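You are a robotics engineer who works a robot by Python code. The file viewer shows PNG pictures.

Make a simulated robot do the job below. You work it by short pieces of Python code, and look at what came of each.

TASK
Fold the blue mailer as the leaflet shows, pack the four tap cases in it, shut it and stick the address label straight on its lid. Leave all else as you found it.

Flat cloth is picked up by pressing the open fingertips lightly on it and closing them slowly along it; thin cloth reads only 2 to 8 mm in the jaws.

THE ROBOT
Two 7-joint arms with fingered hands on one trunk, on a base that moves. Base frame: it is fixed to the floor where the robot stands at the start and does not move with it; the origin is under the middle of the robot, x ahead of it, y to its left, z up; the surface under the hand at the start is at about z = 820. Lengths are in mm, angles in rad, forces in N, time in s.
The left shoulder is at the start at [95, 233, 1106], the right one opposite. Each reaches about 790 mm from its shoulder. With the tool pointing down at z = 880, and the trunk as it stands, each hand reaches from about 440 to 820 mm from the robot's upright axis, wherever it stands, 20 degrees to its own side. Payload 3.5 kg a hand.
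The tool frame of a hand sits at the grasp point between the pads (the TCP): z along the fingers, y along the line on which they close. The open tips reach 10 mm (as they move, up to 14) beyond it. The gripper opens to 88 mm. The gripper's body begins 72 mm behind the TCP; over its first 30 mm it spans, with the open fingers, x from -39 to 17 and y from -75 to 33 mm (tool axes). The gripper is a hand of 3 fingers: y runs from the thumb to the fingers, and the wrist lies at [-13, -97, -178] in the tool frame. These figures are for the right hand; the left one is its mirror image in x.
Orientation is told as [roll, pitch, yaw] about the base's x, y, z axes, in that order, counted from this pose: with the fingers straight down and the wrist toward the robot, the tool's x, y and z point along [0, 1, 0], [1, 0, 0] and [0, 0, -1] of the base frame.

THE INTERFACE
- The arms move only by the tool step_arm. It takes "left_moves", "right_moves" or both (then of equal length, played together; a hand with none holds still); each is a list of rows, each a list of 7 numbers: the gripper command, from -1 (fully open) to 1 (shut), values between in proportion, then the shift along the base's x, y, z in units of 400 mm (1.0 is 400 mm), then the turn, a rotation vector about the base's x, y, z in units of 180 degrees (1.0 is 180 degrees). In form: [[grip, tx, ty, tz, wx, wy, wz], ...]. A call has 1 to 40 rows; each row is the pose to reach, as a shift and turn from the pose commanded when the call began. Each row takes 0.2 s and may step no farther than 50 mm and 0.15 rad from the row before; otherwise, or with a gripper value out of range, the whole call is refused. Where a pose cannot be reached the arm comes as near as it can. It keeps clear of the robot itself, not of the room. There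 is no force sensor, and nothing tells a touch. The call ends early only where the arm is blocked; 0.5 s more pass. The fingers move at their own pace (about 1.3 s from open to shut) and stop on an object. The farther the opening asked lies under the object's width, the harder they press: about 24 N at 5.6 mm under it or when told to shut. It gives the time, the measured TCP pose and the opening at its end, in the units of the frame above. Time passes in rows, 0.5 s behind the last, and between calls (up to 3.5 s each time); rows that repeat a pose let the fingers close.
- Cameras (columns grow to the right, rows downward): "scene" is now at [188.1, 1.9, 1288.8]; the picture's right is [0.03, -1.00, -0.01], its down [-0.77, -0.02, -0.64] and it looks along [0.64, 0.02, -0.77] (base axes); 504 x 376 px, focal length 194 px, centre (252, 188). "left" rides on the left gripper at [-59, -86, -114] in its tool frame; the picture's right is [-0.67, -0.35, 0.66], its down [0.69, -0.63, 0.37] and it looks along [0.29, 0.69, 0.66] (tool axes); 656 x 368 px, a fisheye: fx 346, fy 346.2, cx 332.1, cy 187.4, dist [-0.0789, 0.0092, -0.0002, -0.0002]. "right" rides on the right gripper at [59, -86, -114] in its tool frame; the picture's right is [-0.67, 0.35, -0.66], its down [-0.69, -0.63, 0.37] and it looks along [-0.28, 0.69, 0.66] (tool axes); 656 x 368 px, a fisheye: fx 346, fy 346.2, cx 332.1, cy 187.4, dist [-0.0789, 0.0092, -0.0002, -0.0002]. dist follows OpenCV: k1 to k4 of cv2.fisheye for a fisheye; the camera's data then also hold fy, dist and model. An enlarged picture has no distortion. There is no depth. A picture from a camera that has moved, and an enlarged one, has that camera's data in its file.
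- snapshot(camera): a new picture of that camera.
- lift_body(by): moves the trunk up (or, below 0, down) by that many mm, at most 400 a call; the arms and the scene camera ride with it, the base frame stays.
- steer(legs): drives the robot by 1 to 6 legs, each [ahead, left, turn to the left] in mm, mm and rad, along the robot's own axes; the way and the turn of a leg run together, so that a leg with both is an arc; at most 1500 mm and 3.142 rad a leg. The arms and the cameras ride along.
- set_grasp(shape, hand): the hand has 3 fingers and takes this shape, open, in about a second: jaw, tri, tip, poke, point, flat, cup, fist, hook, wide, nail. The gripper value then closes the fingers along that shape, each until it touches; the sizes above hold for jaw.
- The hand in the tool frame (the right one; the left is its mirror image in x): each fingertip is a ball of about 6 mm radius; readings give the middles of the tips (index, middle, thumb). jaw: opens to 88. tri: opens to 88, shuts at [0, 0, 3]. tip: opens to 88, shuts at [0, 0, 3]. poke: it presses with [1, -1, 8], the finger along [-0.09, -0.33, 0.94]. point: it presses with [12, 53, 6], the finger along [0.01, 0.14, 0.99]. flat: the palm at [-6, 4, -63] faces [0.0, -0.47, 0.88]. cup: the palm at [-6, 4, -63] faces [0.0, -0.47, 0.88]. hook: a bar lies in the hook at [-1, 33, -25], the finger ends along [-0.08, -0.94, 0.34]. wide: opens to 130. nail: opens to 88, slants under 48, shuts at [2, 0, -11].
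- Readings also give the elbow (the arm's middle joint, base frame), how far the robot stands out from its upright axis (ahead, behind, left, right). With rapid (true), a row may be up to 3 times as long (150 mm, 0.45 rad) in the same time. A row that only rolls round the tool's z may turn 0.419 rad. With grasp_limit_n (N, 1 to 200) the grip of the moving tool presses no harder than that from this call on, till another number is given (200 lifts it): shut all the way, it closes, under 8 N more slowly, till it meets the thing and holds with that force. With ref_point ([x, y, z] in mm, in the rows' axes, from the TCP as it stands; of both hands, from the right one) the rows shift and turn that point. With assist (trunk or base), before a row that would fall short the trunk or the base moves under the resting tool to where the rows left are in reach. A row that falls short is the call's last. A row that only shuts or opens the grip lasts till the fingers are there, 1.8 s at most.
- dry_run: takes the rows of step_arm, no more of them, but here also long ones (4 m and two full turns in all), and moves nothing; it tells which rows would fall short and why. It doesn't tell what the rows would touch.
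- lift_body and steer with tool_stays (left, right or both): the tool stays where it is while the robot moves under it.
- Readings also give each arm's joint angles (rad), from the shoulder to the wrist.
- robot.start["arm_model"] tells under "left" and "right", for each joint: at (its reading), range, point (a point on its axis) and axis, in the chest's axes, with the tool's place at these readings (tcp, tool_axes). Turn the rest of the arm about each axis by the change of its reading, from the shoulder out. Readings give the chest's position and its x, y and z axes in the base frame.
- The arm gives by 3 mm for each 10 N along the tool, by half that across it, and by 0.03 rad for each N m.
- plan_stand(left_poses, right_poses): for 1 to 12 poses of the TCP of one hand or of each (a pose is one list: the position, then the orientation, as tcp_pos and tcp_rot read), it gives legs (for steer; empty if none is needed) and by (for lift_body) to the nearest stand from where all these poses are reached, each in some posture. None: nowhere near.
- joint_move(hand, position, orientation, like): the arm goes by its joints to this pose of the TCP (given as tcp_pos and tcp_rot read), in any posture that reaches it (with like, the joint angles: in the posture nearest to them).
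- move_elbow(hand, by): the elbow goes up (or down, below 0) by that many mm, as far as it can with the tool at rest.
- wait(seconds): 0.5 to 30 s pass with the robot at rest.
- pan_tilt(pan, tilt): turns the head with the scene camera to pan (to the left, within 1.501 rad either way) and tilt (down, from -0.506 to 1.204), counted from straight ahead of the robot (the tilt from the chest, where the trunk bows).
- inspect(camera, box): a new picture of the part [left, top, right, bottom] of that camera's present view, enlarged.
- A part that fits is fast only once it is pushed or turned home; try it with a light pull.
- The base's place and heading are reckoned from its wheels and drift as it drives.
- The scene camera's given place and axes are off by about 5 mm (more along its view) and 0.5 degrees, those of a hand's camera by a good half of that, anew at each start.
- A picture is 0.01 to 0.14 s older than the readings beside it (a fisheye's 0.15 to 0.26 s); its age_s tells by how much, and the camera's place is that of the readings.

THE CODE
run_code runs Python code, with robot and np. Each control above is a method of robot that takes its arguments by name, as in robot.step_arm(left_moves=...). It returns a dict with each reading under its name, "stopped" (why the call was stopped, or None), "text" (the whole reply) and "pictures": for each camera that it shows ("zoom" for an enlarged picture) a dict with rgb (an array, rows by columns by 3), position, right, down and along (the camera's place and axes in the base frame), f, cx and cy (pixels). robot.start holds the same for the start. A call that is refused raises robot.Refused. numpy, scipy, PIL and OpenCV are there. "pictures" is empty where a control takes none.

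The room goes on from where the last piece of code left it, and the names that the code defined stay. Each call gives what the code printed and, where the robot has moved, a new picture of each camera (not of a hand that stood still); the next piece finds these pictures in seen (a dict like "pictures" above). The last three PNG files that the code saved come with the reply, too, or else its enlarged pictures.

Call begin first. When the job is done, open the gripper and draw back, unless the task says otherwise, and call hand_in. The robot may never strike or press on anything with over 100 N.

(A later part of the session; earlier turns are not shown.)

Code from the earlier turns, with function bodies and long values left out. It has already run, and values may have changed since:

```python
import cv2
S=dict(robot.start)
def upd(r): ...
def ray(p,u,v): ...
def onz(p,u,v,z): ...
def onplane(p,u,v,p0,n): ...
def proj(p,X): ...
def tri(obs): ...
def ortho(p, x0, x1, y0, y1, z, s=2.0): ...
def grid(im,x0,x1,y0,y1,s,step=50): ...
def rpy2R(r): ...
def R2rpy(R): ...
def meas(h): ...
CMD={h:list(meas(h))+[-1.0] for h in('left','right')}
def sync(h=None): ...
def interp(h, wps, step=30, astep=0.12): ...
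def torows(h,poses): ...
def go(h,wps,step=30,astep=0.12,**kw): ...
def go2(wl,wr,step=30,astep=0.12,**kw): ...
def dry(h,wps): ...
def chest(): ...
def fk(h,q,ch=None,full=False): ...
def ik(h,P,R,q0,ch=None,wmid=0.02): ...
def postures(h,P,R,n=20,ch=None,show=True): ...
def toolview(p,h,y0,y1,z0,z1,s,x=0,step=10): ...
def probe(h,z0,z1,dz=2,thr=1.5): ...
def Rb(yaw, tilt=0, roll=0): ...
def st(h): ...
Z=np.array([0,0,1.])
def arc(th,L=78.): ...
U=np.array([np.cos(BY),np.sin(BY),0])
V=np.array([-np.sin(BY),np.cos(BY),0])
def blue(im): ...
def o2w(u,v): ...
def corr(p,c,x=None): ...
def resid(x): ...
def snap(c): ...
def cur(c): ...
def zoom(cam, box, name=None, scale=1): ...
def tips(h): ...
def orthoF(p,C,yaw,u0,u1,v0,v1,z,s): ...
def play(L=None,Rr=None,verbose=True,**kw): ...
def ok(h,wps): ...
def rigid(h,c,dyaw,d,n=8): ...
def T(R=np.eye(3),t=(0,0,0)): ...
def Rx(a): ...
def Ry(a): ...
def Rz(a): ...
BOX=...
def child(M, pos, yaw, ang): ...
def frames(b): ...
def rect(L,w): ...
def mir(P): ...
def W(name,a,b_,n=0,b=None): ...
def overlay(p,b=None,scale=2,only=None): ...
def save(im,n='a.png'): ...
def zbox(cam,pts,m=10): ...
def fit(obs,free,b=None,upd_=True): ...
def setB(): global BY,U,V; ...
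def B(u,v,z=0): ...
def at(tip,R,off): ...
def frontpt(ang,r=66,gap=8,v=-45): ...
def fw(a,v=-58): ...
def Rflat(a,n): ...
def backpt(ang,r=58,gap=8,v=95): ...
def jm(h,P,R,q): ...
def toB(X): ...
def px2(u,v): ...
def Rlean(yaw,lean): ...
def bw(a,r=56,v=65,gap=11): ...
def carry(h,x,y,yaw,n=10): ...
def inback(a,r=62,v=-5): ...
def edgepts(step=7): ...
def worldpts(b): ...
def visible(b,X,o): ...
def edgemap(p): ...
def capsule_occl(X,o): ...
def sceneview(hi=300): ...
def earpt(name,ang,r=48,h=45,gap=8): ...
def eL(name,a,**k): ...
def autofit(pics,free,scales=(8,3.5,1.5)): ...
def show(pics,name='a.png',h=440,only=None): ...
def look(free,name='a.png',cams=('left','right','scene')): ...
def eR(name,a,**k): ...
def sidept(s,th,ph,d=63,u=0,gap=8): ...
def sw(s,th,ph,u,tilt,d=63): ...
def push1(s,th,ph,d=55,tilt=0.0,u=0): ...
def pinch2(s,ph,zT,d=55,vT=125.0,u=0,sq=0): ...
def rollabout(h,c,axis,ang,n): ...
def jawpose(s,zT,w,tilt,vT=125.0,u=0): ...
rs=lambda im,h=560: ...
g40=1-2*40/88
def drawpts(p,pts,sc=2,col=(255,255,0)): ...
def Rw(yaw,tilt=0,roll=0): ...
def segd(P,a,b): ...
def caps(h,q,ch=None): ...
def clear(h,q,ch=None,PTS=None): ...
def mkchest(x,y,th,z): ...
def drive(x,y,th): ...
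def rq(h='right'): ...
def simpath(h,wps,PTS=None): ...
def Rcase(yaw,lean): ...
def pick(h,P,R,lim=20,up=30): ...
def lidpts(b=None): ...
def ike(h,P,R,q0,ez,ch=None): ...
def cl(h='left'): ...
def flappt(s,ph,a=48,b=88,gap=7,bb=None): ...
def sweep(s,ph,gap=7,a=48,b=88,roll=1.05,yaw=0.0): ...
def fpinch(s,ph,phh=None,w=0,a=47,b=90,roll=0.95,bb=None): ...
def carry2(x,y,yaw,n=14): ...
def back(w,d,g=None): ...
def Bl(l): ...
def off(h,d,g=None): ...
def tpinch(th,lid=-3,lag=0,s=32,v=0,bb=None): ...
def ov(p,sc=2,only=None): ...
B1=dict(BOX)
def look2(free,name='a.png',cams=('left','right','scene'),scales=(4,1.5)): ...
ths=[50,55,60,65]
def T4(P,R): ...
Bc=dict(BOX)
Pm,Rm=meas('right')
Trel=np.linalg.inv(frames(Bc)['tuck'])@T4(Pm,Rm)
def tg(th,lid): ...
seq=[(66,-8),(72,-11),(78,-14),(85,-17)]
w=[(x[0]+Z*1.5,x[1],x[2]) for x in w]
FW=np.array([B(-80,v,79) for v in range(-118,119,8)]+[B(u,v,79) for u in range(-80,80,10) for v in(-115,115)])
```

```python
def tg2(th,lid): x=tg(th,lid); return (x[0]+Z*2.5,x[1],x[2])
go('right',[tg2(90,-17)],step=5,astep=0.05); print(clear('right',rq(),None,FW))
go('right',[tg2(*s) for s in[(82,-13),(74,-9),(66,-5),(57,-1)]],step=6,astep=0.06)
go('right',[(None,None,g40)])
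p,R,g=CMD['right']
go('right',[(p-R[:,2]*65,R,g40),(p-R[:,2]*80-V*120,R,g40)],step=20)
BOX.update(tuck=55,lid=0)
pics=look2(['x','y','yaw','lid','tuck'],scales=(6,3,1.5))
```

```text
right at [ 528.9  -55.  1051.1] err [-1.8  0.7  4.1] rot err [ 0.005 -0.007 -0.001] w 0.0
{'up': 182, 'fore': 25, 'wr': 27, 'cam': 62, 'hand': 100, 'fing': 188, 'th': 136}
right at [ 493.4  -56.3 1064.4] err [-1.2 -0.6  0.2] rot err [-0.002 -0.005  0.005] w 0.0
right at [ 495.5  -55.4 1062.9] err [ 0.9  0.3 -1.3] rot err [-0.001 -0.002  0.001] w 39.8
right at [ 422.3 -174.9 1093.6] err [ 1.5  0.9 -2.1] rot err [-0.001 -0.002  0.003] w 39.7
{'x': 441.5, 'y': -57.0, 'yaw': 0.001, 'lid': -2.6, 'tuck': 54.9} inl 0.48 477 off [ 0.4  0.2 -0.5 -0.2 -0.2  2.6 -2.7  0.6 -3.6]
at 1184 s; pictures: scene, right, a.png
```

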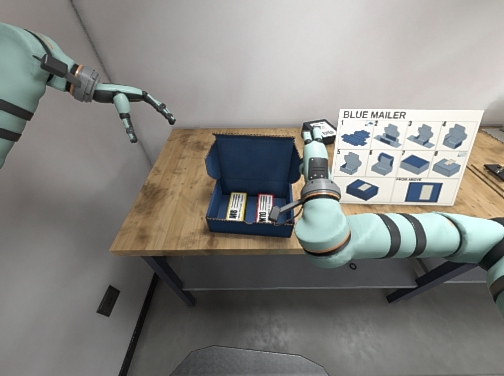

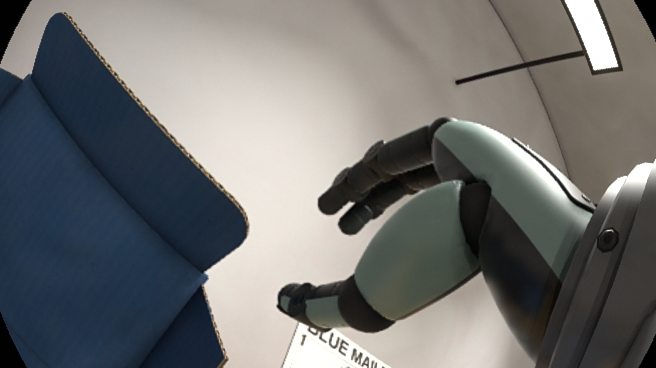

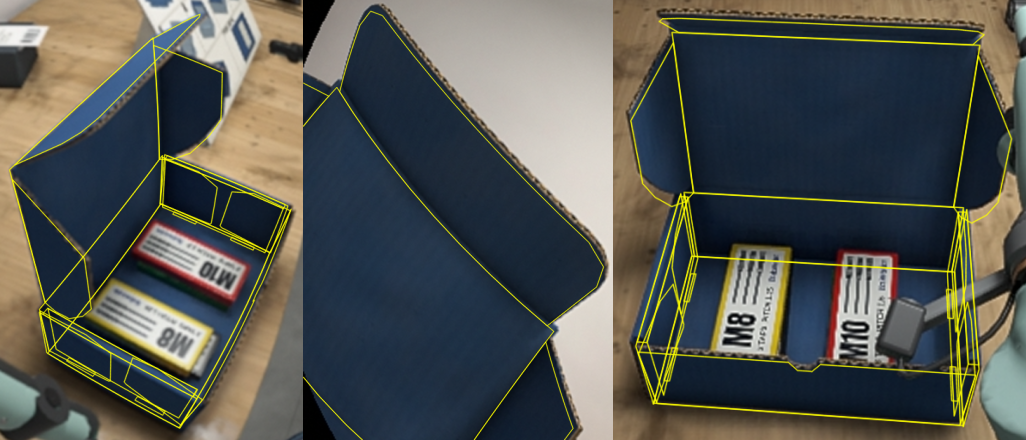

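```python
BOX.update(x=439.5,y=-57,yaw=0.0,dr=71,dl=73); setB(); B2=dict(BOX)
def lidpt(lid,b,v,gap,bb):
    q=dict(bb); q['lid']=lid; return W('lid',b,0,-gap,q)+V*v
def corner(s,lid,ph,gT=7.5,gF=7.5,a=42,b=105,vF=90,gam=0.6,bb=None):
    bb=bb or B2; sg=1 if s=='r' else -1; q=dict(bb); q['lid']=lid
    Tm=flappt(s,ph,a,b,gT,q); F=lidpt(lid,b,-sg*vF,gF,bb)
    y=F-Tm; L=np.linalg.norm(y); y/=L; zd=V*sg*np.cos(gam)-Z*np.sin(gam); z=zd-(zd@y)*y; z/=np.linalg.norm(z)
    R=np.stack([np.cross(y,z),y,z],1); w=np.clip(L-12,0,88)
    return ((F+Tm)/2-R@np.array([-sg*1.0,0,2.5]),R,1-2*w/88)
for s,h in(('r','right'),('l','left')):
    q=rq(h)
    for lid,ph in((-2.6,70),(-2,96),(25,96),(55,96)):
        P,R,g=corner(s,lid,ph); q,ep,er=ik(h,P,R,q,wmid=0.005); pts=fk(h,q,None,True)[2]
        print(h,lid,ph,np.round(toB(P)),round((1-g)*44),np.round(q,2),round(ep),np.round(pts[3]),'wr',np.round(toB(pts[5])),min(clear(h,q).values()))
pr_=corner('r',-2.6,70,14,14); pl_=corner('l',-2.6,72,14,14)
wr=[(B(10,-190,250),Rb(0.2,0.3,0.6),pr_[2]),back(pr_,50)]; wl=[back(pl_,60),back(pl_,50)]
simpath('right',wr); assert ok('right',wr+[pr_,corner('r',-2,96),corner('r',25,96),corner('r',55,96)]) and ok('left',wl+[pl_,corner('l',-2,96),corner('l',25,96),corner('l',55,96)])
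```

```text
right -2.6 70 [  73. -110.  186.] 47 [ 1.4   0.62 -0.77  0.8   2.52 -1.58  0.38] 0 [ 264. -412. 1094.] wr [ 100. -278.  297.] 58
right -2 96 [  69. -102.  186.] 42 [ 1.16  0.7  -0.59  1.26  2.09 -1.22  0.77] 0 [ 232. -459. 1043.] wr [  43. -277.  284.] 82
right 25 96 [  21. -102.  170.] 42 [ 0.81  0.68 -0.38  1.66  1.8  -0.94  0.46] 0 [ 169. -484.  964.] wr [ -38. -285.  234.] 125
right 55 96 [ -17. -102.  128.] 42 [ 0.54  0.46 -0.2   1.66  2.12 -0.95 -0.42] 0 [ 106. -447.  889.] wr [ -71. -298.  138.] 121
left -2.6 70 [ 73. 110. 186.] 47 [ 1.3   0.6  -0.34  0.72  2.34 -1.94  0.48] 0 [ 256.  231. 1073.] wr [100. 278. 297.] 314
left -2 96 [ 69. 102. 186.] 42 [ 1.03  0.63 -0.18  1.21  2.04 -1.62  0.8 ] 0 [ 217.  266. 1008.] wr [ 43. 277. 284.] 318
left 25 96 [ 21. 102. 170.] 42 [ 0.7   0.54  0.01  1.61  1.9  -1.38  0.43] 0 [148. 272. 927.] wr [-38. 285. 234.] 328
left 55 96 [-17. 102. 128.] 42 [ 0.5   0.31  0.18  1.61  2.15 -1.44 -0.26] 0 [ 96. 226. 872.] wr [-71. 298. 138.] 339
sim [ 1.63  0.45 -0.47  0.19  2.37 -1.9   0.26] 1.6 {'up': 275, 'fore': 63, 'wr': 45, 'cam': 112, 'hand': 63, 'fing': 86, 'th': 86}
right hand would fall short: row 3 (row 3: the arm is stretched; short by 4.0 mm and 0.017 rad; another posture of the arm reaches the last pose; with assist the robot looks for a place from which the rows are in reach)
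right fingertips at the last pose, as now bent (base frame): [[433.0, -145.0, 970.0], [445.0, -150.0, 964.0], [408.0, -167.0, 930.0]]
Traceback (most recent call last):
  File "code214", line 17, in <module>
    simpath('right',wr); assert ok('right',wr+[pr_,corner('r',-2,96),corner('r',25,96),corner('r',55,96)]) and ok('left',wl+[pl_,corner('l',-2,96),corner('l',25,96),corner('l',55,96)])
                                ^^^^^^^^^^^^^^^^^^^^^^^^^^^^^^^^^^^^^^^^^^^^^^^^^^^^^^^^^^^^^^^^^^^^^^^^^^^^^^^^^^^^^^^^^^^^^^^^^^^^^^^^^^^^^^^^^^^^^^^^^^^^^^^^^^^^^^^^^^^^^^^^^^^^^^^^
AssertionError
at 1184 s; pictures: scene
```

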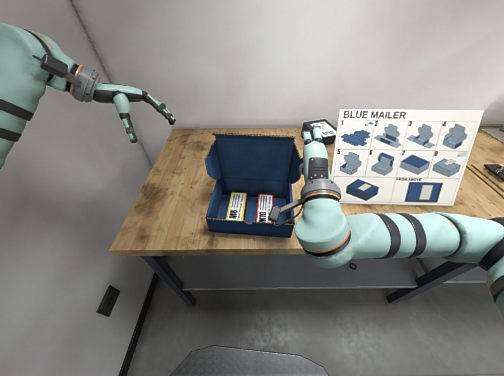

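```python
def cn(s,lid,ph=96,out=0,gF=7.5,**k):
    sg=1 if s=='r' else -1; P,R,g=corner(s,lid,ph,gF=gF,vF=94,**k); return (P-V*sg*out,R,g)
pr_=cn('r',-2.5,out=45,gF=13); pl_=cn('l',-2.5,out=45,gF=13)
wr=[(B(10,-190,240),Rb(0.2,0.3,0.6),pr_[2]),pr_]; wl=[pl_]
simpath('right',wr)
assert ok('right',wr+[cn('r',-2),cn('r',25),cn('r',55)]) and ok('left',wl+[cn('l',-2),cn('l',25),cn('l',55)])
go('right',wr,step=22); go('left',wl,step=22); cl('right'); print(S['left_elbow'])
pics=look2(['x','y','yaw','lid','tuck','dl','dr'])
print([np.round(toB(t),1) for t in tips('left')],[np.round(toB(t),1) for t in tips('right')])
```

```text
sim [ 1.01  0.62 -0.24  1.31  1.91 -1.45  0.92] 0.0 {'up': 279, 'fore': 119, 'wr': 78, 'cam': 143, 'hand': 62, 'fing': 72, 'th': 105}
right at [ 513.  -206.5 1008.5] err [ 1.2 -0.8  0.5] rot err [-0.003  0.002  0.002] w 44.7
left at [ 512.4   91.4 1007.2] err [ 0.6 -0.3 -0.8] rot err [-0.002  0.003 -0.002] w 45.1
[ 1.39  1.05 -1.16  1.38  2.51 -0.81  0.53] elb [215.6, -520.0, 1124.0] d 490 leaf [342, 123, 82, 146, 65, 75, 108] lid [450, 226, 148, 182, 109, 64, 93]
[197.2, 320.9, 1024.8]
{'x': 441.3, 'y': -58.1, 'yaw': 0.006, 'lid': -3.5, 'tuck': 57.6, 'dl': 75.5, 'dr': 74.6} inl 0.5 616 off [-0.2  0.2 -0.6  0.4 -0.3 -0.1 -3.2  1.2 -2.4]
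[array([ 97.3, 134.5, 183.4]), array([ 99.5, 143.6, 173.7]), array([ 42.6, 156.6, 186.9])] [array([  96.6, -135.5,  187.3]), array([  98.8, -144.5,  174.7]), array([  42.8, -155.7,  186.2])]
at 1191 s; pictures: scene, right, left, a.png
```

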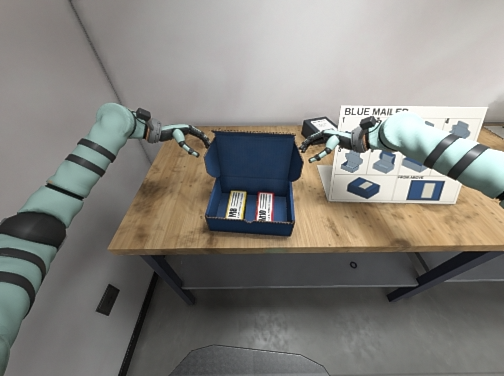

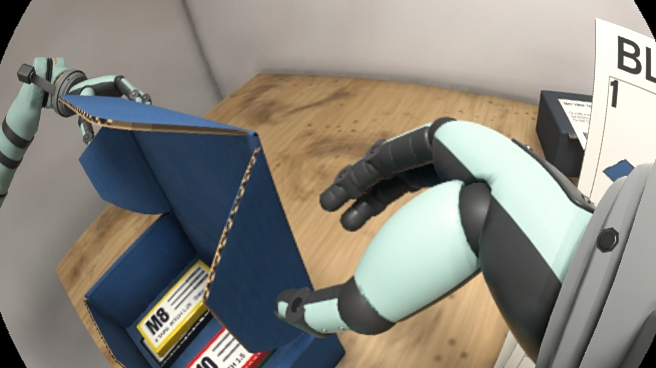

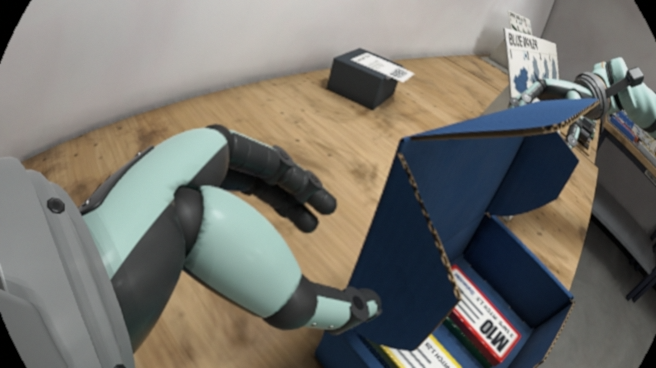

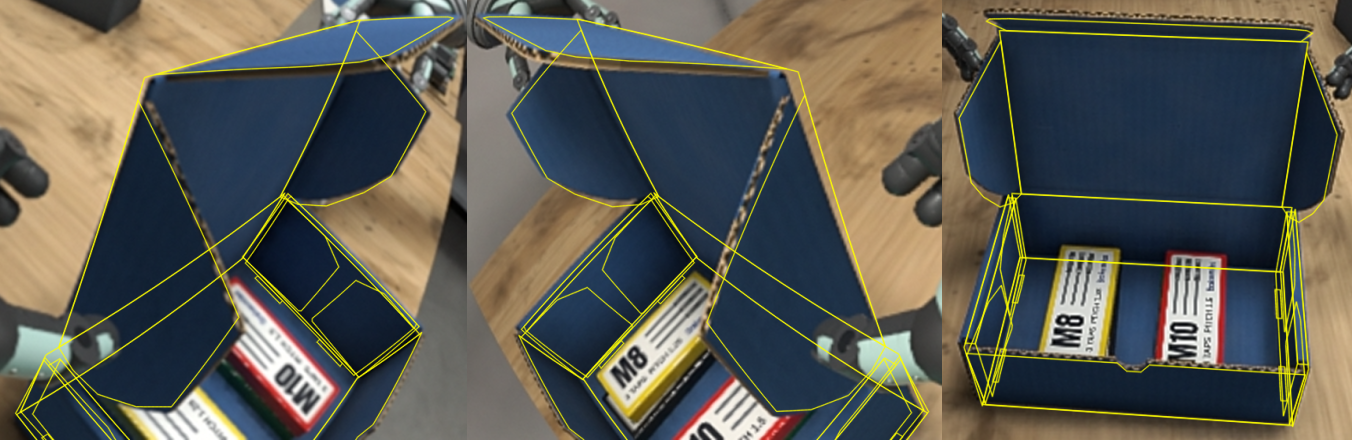

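```python
B2.update(x=440,y=-57.5,yaw=0.003)
wl=[cn('l',-2.5,out=o,gF=13) for o in(20,10,0)]+[cn('l',-2)]; wr=[cn('r',-2.5,out=o,gF=13) for o in(20,10,0)]+[cn('r',-2)]
go2(wl,wr,step=6)
BOX.update(dl=96,dr=96); pics=look2(['x','y','yaw','lid','dl','dr'],name='b.png')
if min(BOX['dl'],BOX['dr'])>89:
    ls=[3,8,13,18,23]
    go2([cn('l',l) for l in ls],[cn('r',l) for l in ls],step=10,astep=0.06)
    BOX.update(lid=23); pics=look2(['x','y','yaw','lid','dl','dr'],scales=(6,3,1.5))
```

```text
left at [ 509.5   46.1 1007.6] err [ 1.3 -0.2 -0.6] rot err [-0.004  0.006 -0.001] w 32.9
right at [ 510.8 -160.7 1006.6] err [ 1.7  0.2 -1.6] rot err [ 0.001 -0.001  0.002] w 34.3
{'x': 440.6, 'y': -61.3, 'yaw': 0.002, 'lid': -1.1, 'dl': 100.5, 'dr': 99.5} inl 0.44 630 off [ 0.2  0.2 -0.6 -0.  -0.6 -0.4 -2.9  5.4 -1.9]
left at [464.4  46.5 993.5] err [ 0.8  0.1 -0.4] rot err [-0.001  0.002  0.003] w 40.5
right at [ 464.8 -161.8  993.8] err [ 0.6 -0.6 -0.1] rot err [-0.002  0.002 -0.003] w 39.1
{'x': 433.4, 'y': -56.8, 'yaw': 0.001, 'lid': 18.7, 'dl': 100.3, 'dr': 100.5} inl 0.39 578 off [ 0.  -0.4  0.5 -0.2  0.3  0.8  2.1  1.1  0.5]
at 1196 s; pictures: scene, right, left, b.png, a.png
```

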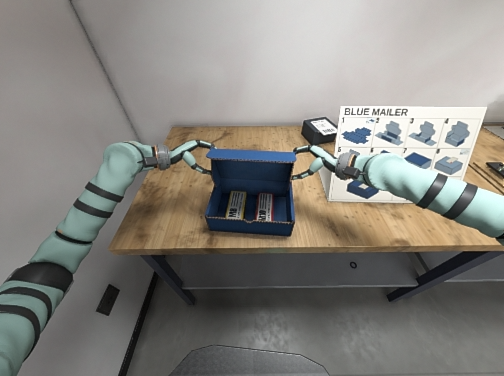

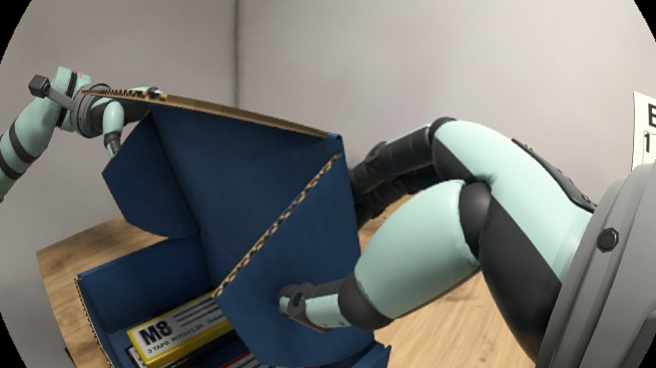

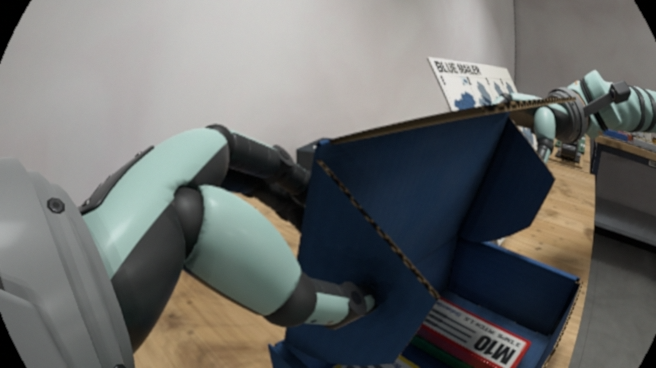

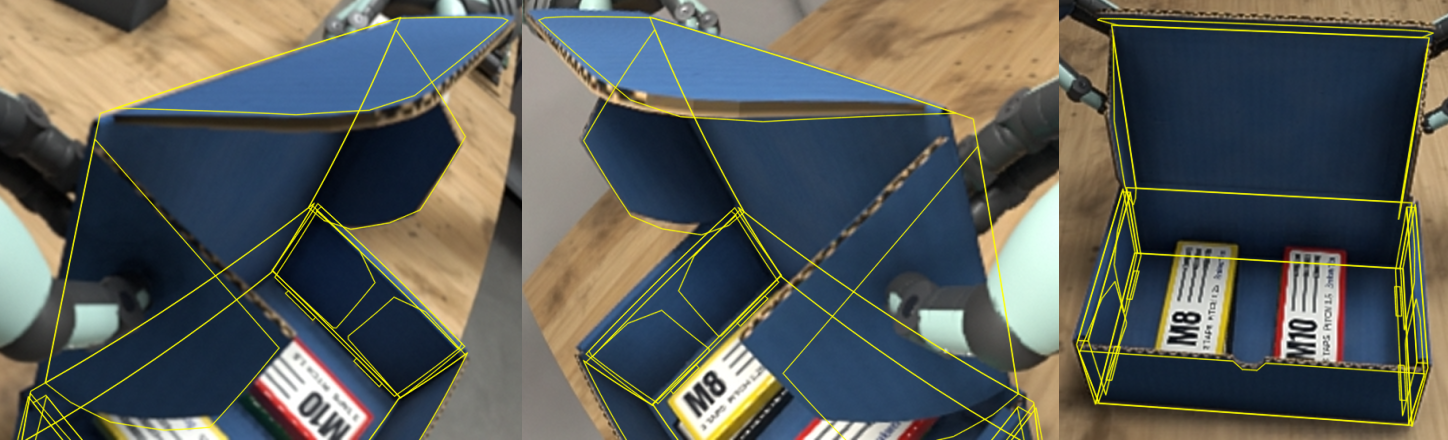

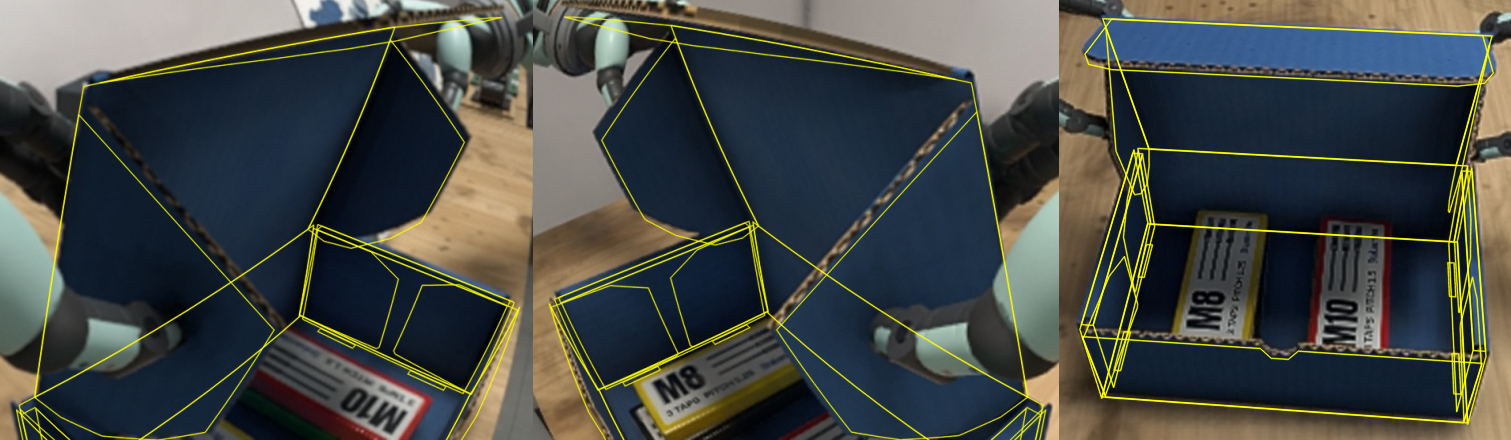

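```python
B2.update(x=438)
ls=[28,33,38,43,48,53,57]
wl=[cn('l',l,94) for l in ls]; wr=[cn('r',l,94) for l in ls]
assert ok('left',wl) and ok('right',wr)
go2(wl,wr,step=10,astep=0.06)
BOX.update(lid=55,dl=96,dr=96,x=436); setB(); pics=look2(['x','y','yaw','lid','tuck'],scales=(6,3,1.5))
print([np.round(toB(t),1) for t in tips('left')],[np.round(toB(t),1) for t in tips('right')])
```

```text
left at [420.1  48.1 947.5] err [1.2 0.7 0. ] rot err [ 0.001 -0.001 -0.003] w 41.0
right at [ 419.7 -163.9  947. ] err [ 0.4 -1.4 -0.5] rot err [ 0.003  0.    -0.007] w 40.7
{'x': 432.0, 'y': -57.7, 'yaw': -0.004, 'lid': 54.9, 'tuck': 58.5} inl 0.46 399 off [-0.1 -0.7  1.6 -0.1  0.7  1.2  2.2  0.7  2.5]
[array([ -2.4,  92.6, 145.8]), array([  9.5,  97.4, 140. ]), array([-26.8, 112.2, 102.7])] [array([ -1.3, -93.2, 145.6]), array([ 11.4, -96.5, 139. ]), array([ -26.1, -112.5,  102.2])]
at 1200 s; pictures: scene, right, left, a.png
```

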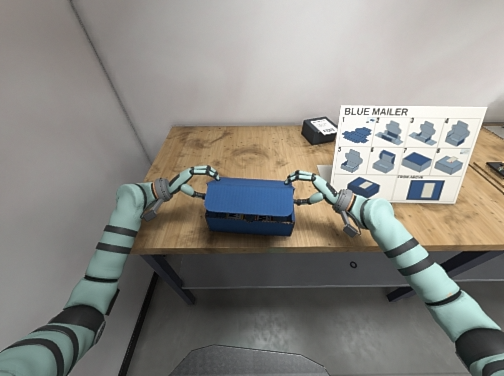

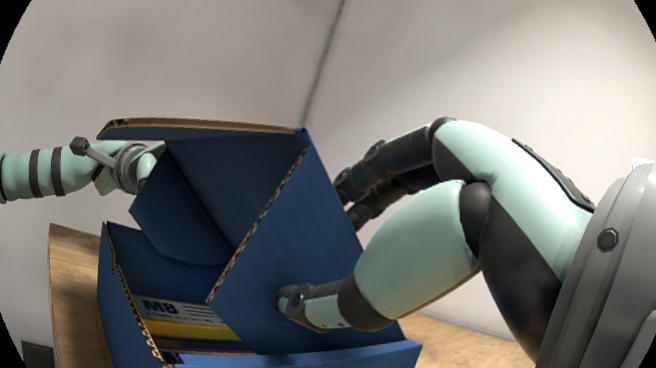

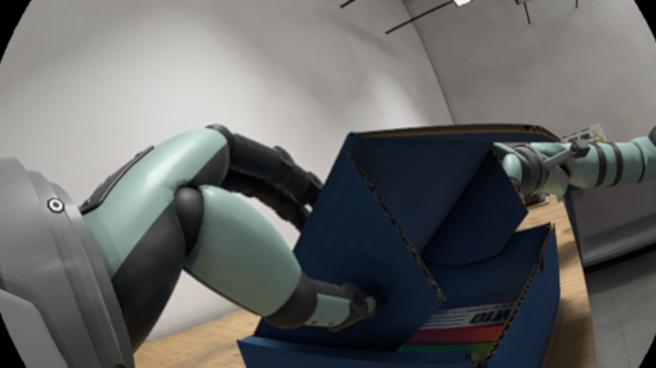

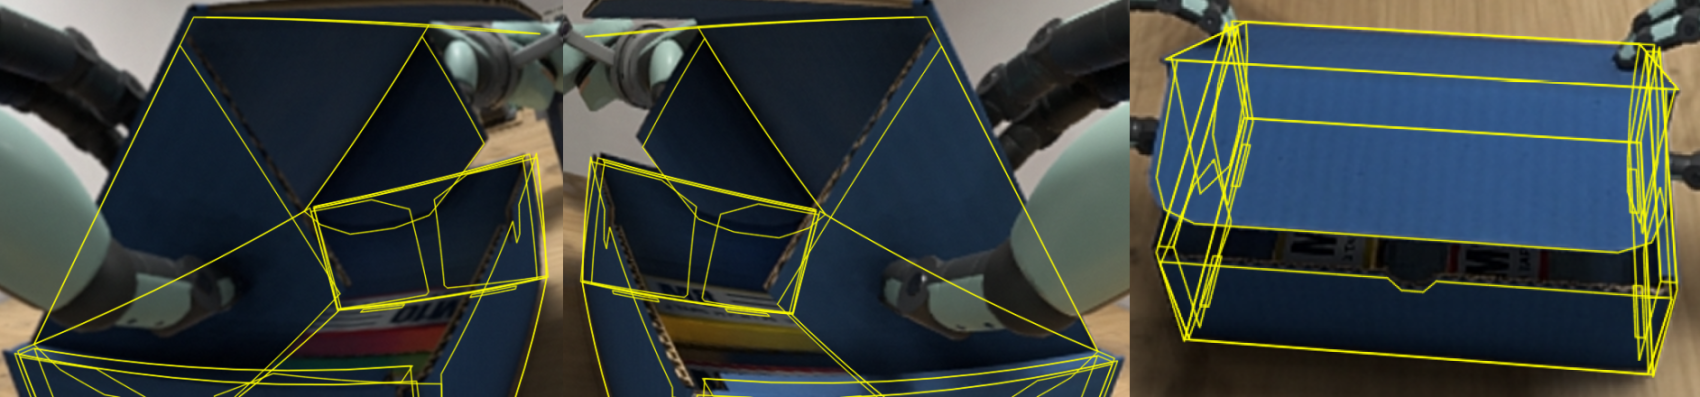

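```python
wl=[cn('l',57,94,gT=g) for g in(11,15,19)]; wr=[cn('r',57,94,gT=g) for g in(11,15,19)]
go2(wl,wr,step=4)
BOX.update(dl=88,dr=88,x=435); setB()
def backgrip(lid,gT=7.5,gF=7.5,b=76,zF=52,v=72,gam=0.25,bb=None):
    q=dict(bb or BOX); Tm=lidpt(lid,b,v,gT,q); F=W('back',zF,0,-gF,q)+V*v
    y=F-Tm; L=np.linalg.norm(y); y/=L; up=np.cross(V,y); up*=np.sign(up[2])
    z=-V*np.cos(gam)-up*np.sin(gam); R=np.stack([np.cross(y,z),y,z],1); w=L-12
    return ((F+Tm)/2-R@np.array([2.0,0,2.0]),R,1-2*min(w,88)/88),w
q=rq('left')
for lid in(56,70,92):
    (P,R,g),w=backgrip(lid); q,ep,er=ik('left',P,R,q,wmid=0.005); pts=fk('left',q,None,True)[2]
    print(lid,np.round(toB(P)),round(w),np.round(q,2),round(ep),np.round(pts[3]),'wr',np.round(toB(pts[5])),'cam',np.round(toB(P+R@[-59,-86,-114])),np.round(R.T,2).tolist())
print(rq('left'),np.round(toB(CMD['left'][0])),np.round(CMD['left'][1].T,2).tolist())
```

```text
left at [419.6  53.5 947.5] err [0.5 0.5 0.1] rot err [ 0.002  0.003 -0.002] w 47.3
right at [ 418.4 -168.1  947.3] err [-0.7 -0.  -0.1] rot err [ 0.005 -0.003 -0.003] w 46.9
56 [55. 73. 92.] 88 [ 0.84  0.59 -0.28  1.34  1.92 -1.5   1.76] 0 [183. 269. 951.] wr [ 17. 249. 186.] cam [ 65. 169. 212.] [[-0.74, 0.25, -0.62], [0.64, -0.0, -0.77], [-0.19, -0.97, -0.16]]
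70 [49. 73. 84.] 84 [ 0.74  0.55 -0.21  1.44  1.79 -1.4   1.59] 0 [161. 267. 927.] wr [ -5. 249. 170.] cam [ 37. 169. 205.] [[-0.62, 0.25, -0.75], [0.77, -0.0, -0.64], [-0.16, -0.97, -0.19]]
92 [44. 73. 71.] 77 [ 0.62  0.49 -0.16  1.52  1.67 -1.17  1.23] 0 [130. 261. 898.] wr [-34. 249. 136.] cam [ -4. 169. 182.] [[-0.36, 0.25, -0.9], [0.93, -0.0, -0.37], [-0.1, -0.97, -0.23]]
[ 0.538  0.545  0.009  1.597  2.299 -1.361 -0.323] [-16. 111. 125.] [[0.86, 0.28, -0.42], [0.51, -0.5, 0.7], [-0.01, -0.82, -0.57]]
at 1201 s; pictures: scene, right, left
```

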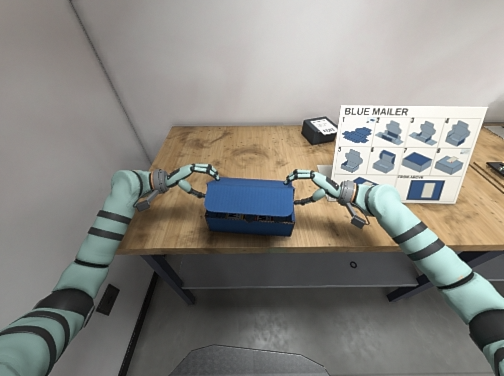

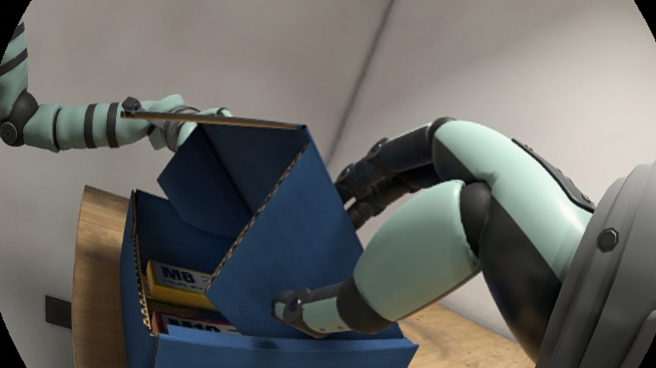

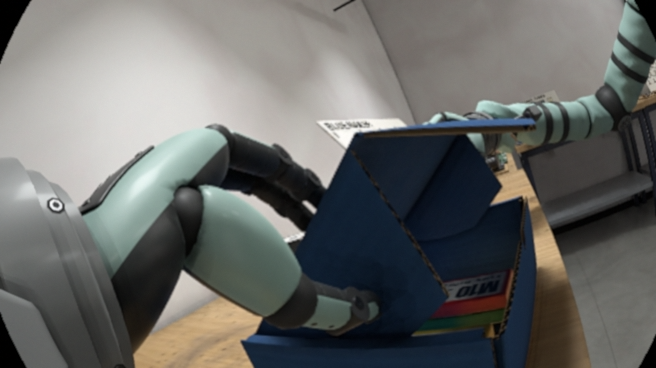

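```python
def bg(lid,gT=7.5,gF=9.0,out=0):
    (P,R,g),w=backgrip(lid,gT,gF,b=66,zF=57,v=82,gam=0.5); return (P-R[:,2]*out,R,g)
p,R,g=CMD['left']
n55=U*0.6+Z*0.8
w1=[(p+n55*8+V*10,R,g),(p+n55*15+V*65,R,g)]
P2,R2,g2=bg(55,14,16,out=70)
w2=[(P2+V*15,R2,-1),(P2,R2,-1),bg(55,14,16,out=30),bg(55,14,16)]
print(ok('left',w1+w2),g2,np.round(toB(P2)))
go('left',w1,step=12); pics=look2(['x','yaw','lid','tuck'],name='b.png')
go('left',w2,step=16); print(S['left_elbow'],[np.round(toB(t),1) for t in tips('left')])
pics=look2(['x','y','yaw','lid','tuck'])
```

```text
True -0.8500082713778025 [ 92. 144. 116.]
left at [428.7 118.9 959.8] err [0.4 1.  0.4] rot err [ 0.004  0.005 -0.002] w 46.9
{'x': 433.1, 'yaw': -0.008, 'lid': 56.5, 'tuck': 48.2} inl 0.39 466 off [ 0.2 -0.1  0.6 -0.3  0.7  0.6  2.1  0.6  0.5]
left at [502.8  24.9 915.2] err [ 1.7  0.1 -1.4] rot err [ 0.001  0.002 -0.004] w 79.8
[220.8, 286.3, 1035.5] [array([101.6,  78.1,  57.9]), array([91. , 85.9, 49.9]), array([ 38.4,  81.7, 128.6])]
{'x': 433.3, 'y': -52.4, 'yaw': -0.004, 'lid': 56.4, 'tuck': 48.0} inl 0.44 336 off [-0.  -0.   0.  -0.1  0.2  1.2  2.4 -3.6 -1.1]
at 1208 s; pictures: scene, left, b.png, a.png
```

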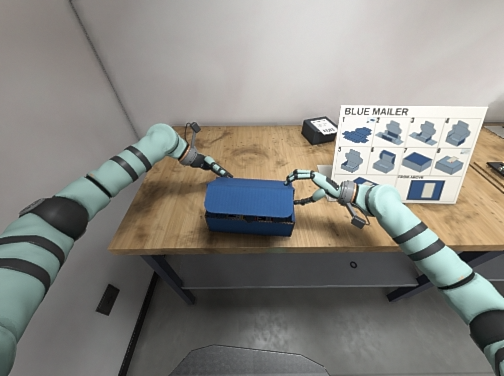

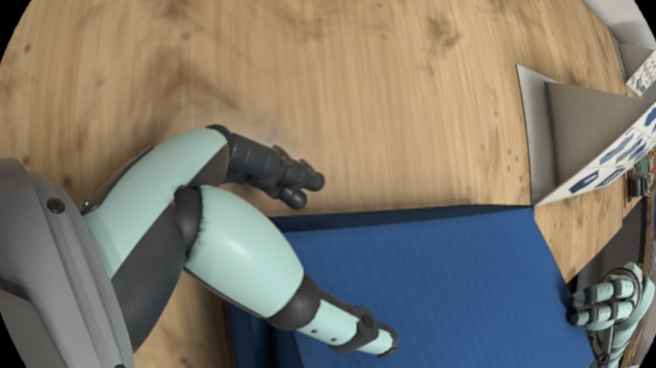

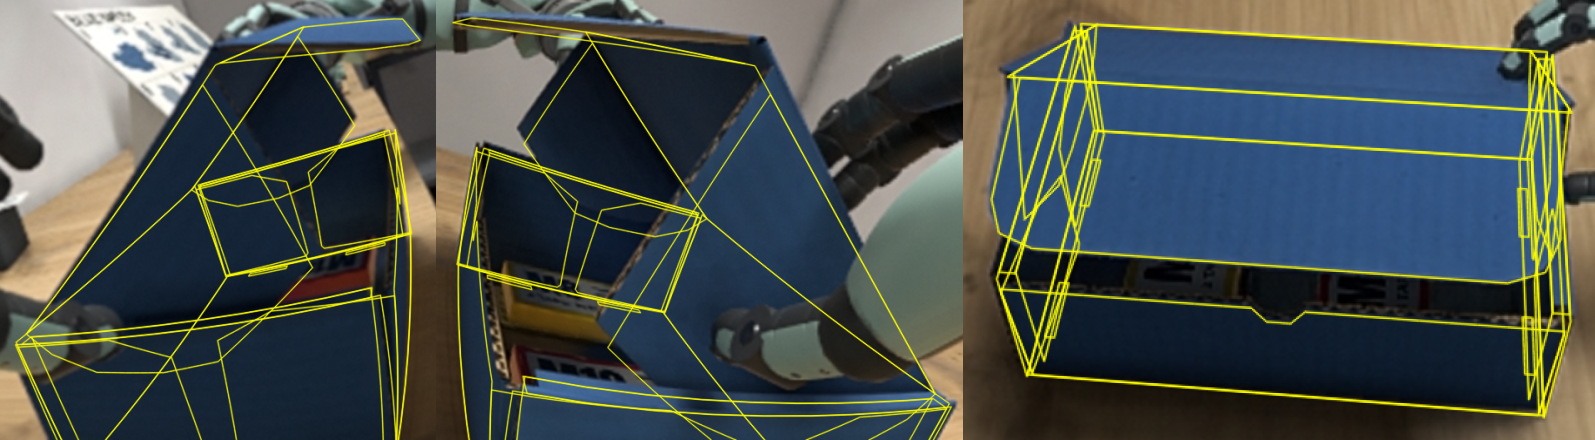

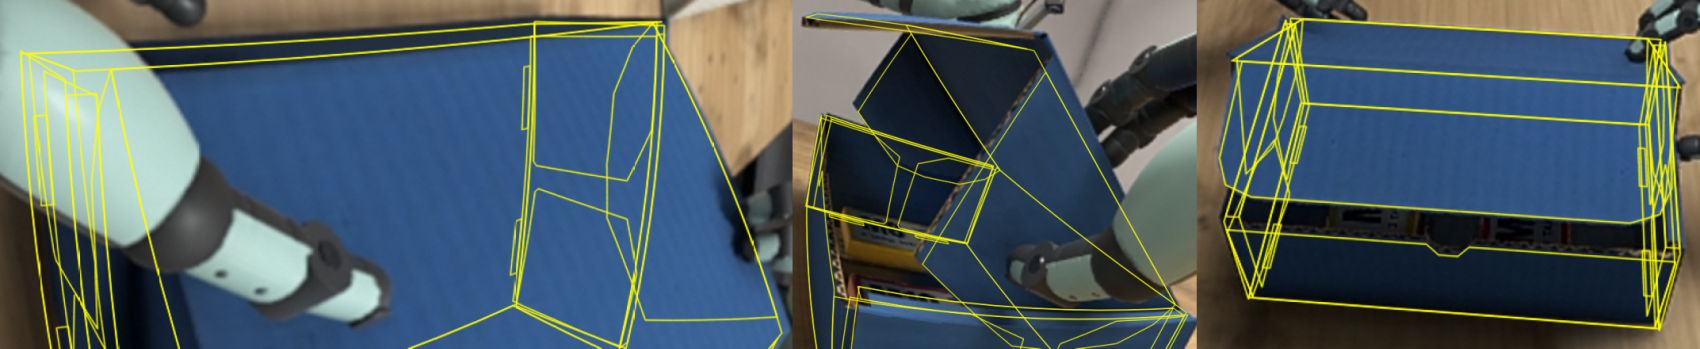

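```python
BOX.update(x=435,y=-57.5,yaw=-0.004,lid=54,tuck=55); setB()
pr=snap('right'); im=cv2.resize(pr['rgb'][80:,40:460],None,fx=3.5,fy=3.5,interpolation=cv2.INTER_CUBIC)
im=np.clip((im/255.)**0.6*255,0,255).astype(np.uint8); save(im)
print(toB(pr['position']))
```

```text
[-104.3 -224.   152.6]
at 1208 s; pictures: a.png
```

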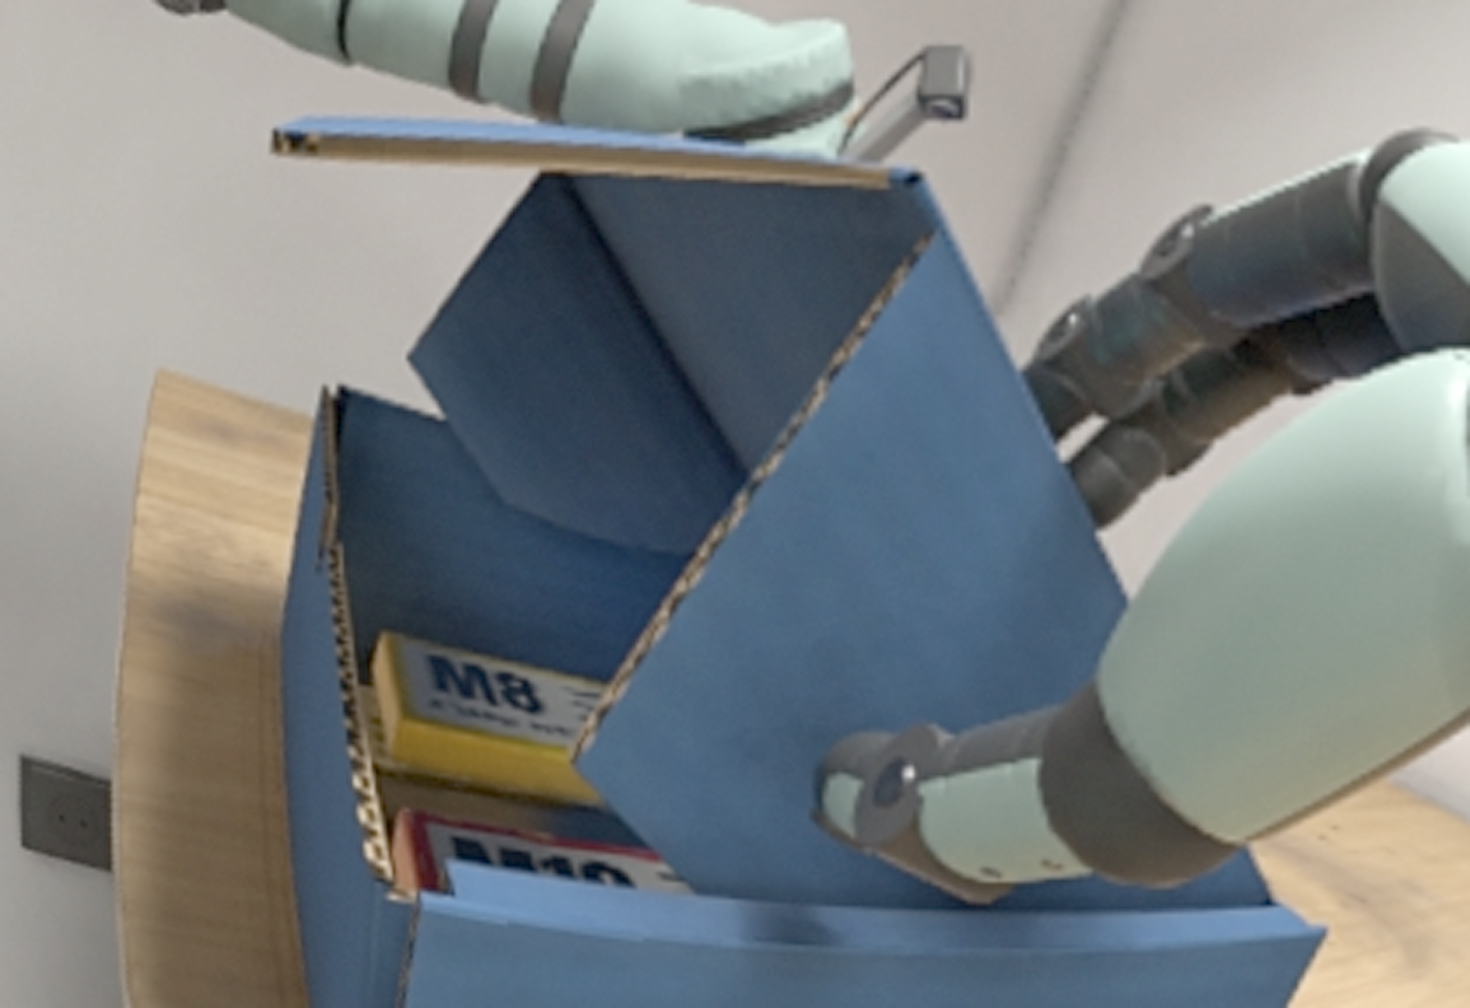

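```python
def pv(u,v,vv,p=pr,f=lambda u,v:(40+u/3.5,80+v/3.5)):
    a,b=f(u,v); return np.round(toB(onplane(p,a,b,B(0,vv,0),V)),1)
print('side top front',pv(420,896,-119.5),'back',pv(1325,930,-119.5))
print('front wall near',pv(378,868,-116),'far',pv(328,388,116))
print('lid corner',pv(915,178,-109))
print('tuck tip near',pv(318,148,-84),'far',pv(277,142,84))
print('flap corner near',pv(577,762,-110),'far',pv(408,357,110))
print('model: crease',np.round(toB(W('lid',146,0)),1),'tip',np.round(toB(W('tuck',70,0)),1),'front top',np.round(toB(W('front',77.5,0)),1),'hinge',np.round(toB(W('lid',0,0)),1),'flap',np.round(toB(W('dr',67,114)),1))
print([np.round(toB(t),1) for t in tips('right')])
```

```text
side top front [ -77.  -119.5   80.4] back [  75.9 -119.5   79.4]
front wall near [ -81.3 -116.    80.6] far [-81.2 116.   79.7]
lid corner [ -44.3 -109.   168.1]
tuck tip near [-105.2  -84.   148.1] far [-117.7   84.   140.4]
flap corner near [ -59.8 -110.    95.7] far [-61.1 110.   96.4]
model: crease [-36.8  -0.  167.3] tip [-103.8    0.   146.9] front top [-81.2   0.   77.3] hinge [78.2 -0.  77.5] flap [ -52.9 -109.8   94.9]
[array([ -5.3, -92.6, 145.3]), array([  7.1, -95.4, 137.8]), array([ -29.3, -123.5,  100.6])]
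at 1208 s; pictures: none, as the robot has not moved
```

```python
go('left',[bg(55.8,11,12),bg(55.8,7.5,9.5)],step=3); print([np.round(toB(t),1) for t in tips('left')])
p,R,g=CMD['right']
go('right',[(p+n55*8-V*10,R,g),(p+n55*15-V*65,R,g)],step=12)
HG=np.array([76.5,78.5]); LL=150.
def tuckpose(psi,th,s=45,v=62,gap=7.3,tilt=0.8):
    ps,al=np.radians(psi),np.radians(psi+th)
    C=HG+LL*np.array([-np.sin(ps),np.cos(ps)]); d=np.array([-np.sin(al),np.cos(al)]); n=np.array([np.cos(al),np.sin(al)])
    R=Rb(0,tilt); n3=U*n[0]+Z*n[1]
    m=min((R@np.array(t))@n3 for t in([5,6,3],[-9,6,3],[0,-7,3]))
    c=R@np.array([0,0,3.]); Q=C+s*d
    return (B(Q[0],v,Q[1])-c+n3*(gap-(m-c@n3)),R,1.0)
w=[(B(-110,-150,200),Rb(0.1,0.8,0.3),1.0),(B(-110,-40,215),Rb(0,0.8),1.0),tuckpose(54,55,gap=30)]
print(ok('right',w+[tuckpose(54,55),tuckpose(58,103),tuckpose(70,100,s=25)]))
q=rq()
for a in((54,55),(58,103)):
    P,R,g=tuckpose(*a); q,ep,er=ik('right',P,R,q,wmid=0.005); pts=fk('right',q,None,True)[2]
    print(np.round(toB(P)),np.round(q,2),round(ep),np.round(pts[3]),'wr',np.round(toB(pts[5])),'cam',np.round(toB(P+R@[59,-86,-114])))
print([(n,np.round(toB(a)),np.round(toB(b))) for n,a,b,r in caps('left',rq('left'))[:3]])
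pr=snap('right'); im=cv2.resize(pr['rgb'][60:,0:460],None,fx=3,fy=3,interpolation=cv2.INTER_CUBIC)
save(np.clip((im/255.)**0.6*255,0,255).astype(np.uint8))
```

```text
left at [496.7  26.2 913. ] err [ 1.1  1.1 -0.8] rot err [-0.004  0.003 -0.003] w 76.7
[array([91. , 78.4, 59.9]), array([82.6, 85.6, 50.3]), array([ 31. ,  82.3, 123. ])]
right at [ 428.6 -233.1  959.6] err [0.8 0.  0.2] rot err [ 0.004 -0.003 -0.005] w 45.7
right hand would fall short: row 1, 2, 3, 4 (row 1: joint 4 at its end (1 is at the shoulder); short by 34.0 mm and 0.262 rad; another posture of the arm reaches the last pose; with assist the robot looks for a place from which the rows are in reach)
right fingertips at the last pose, as now bent (base frame): [[376.0, 10.0, 950.0], [377.0, -5.0, 949.0], [335.0, 5.0, 907.0]]
False
[-93.  62. 164.] [ 0.85 -0.08 -1.05  1.93  1.57  2.12 -2.9 ] 0 [ 150. -256.  897.] wr [-288.   49.  218.] cam [-235.  121.  182.]
[-77.  62. 121.] [ 0.86 -0.   -1.11  1.85  1.65  2.06 -2.69] 0 [ 159. -276.  897.] wr [-272.   49.  175.] cam [-218.  121.  138.]
[('up', array([-459.,  197.,  310.]), array([-218.,  349.,  209.])), ('fore', array([-218.,  349.,  209.]), array([ 51., 248., 214.])), ('wr', array([ 51., 248., 214.]), array([ 71., 186., 163.]))]
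at 1211 s; pictures: scene, right, left, a.png
```

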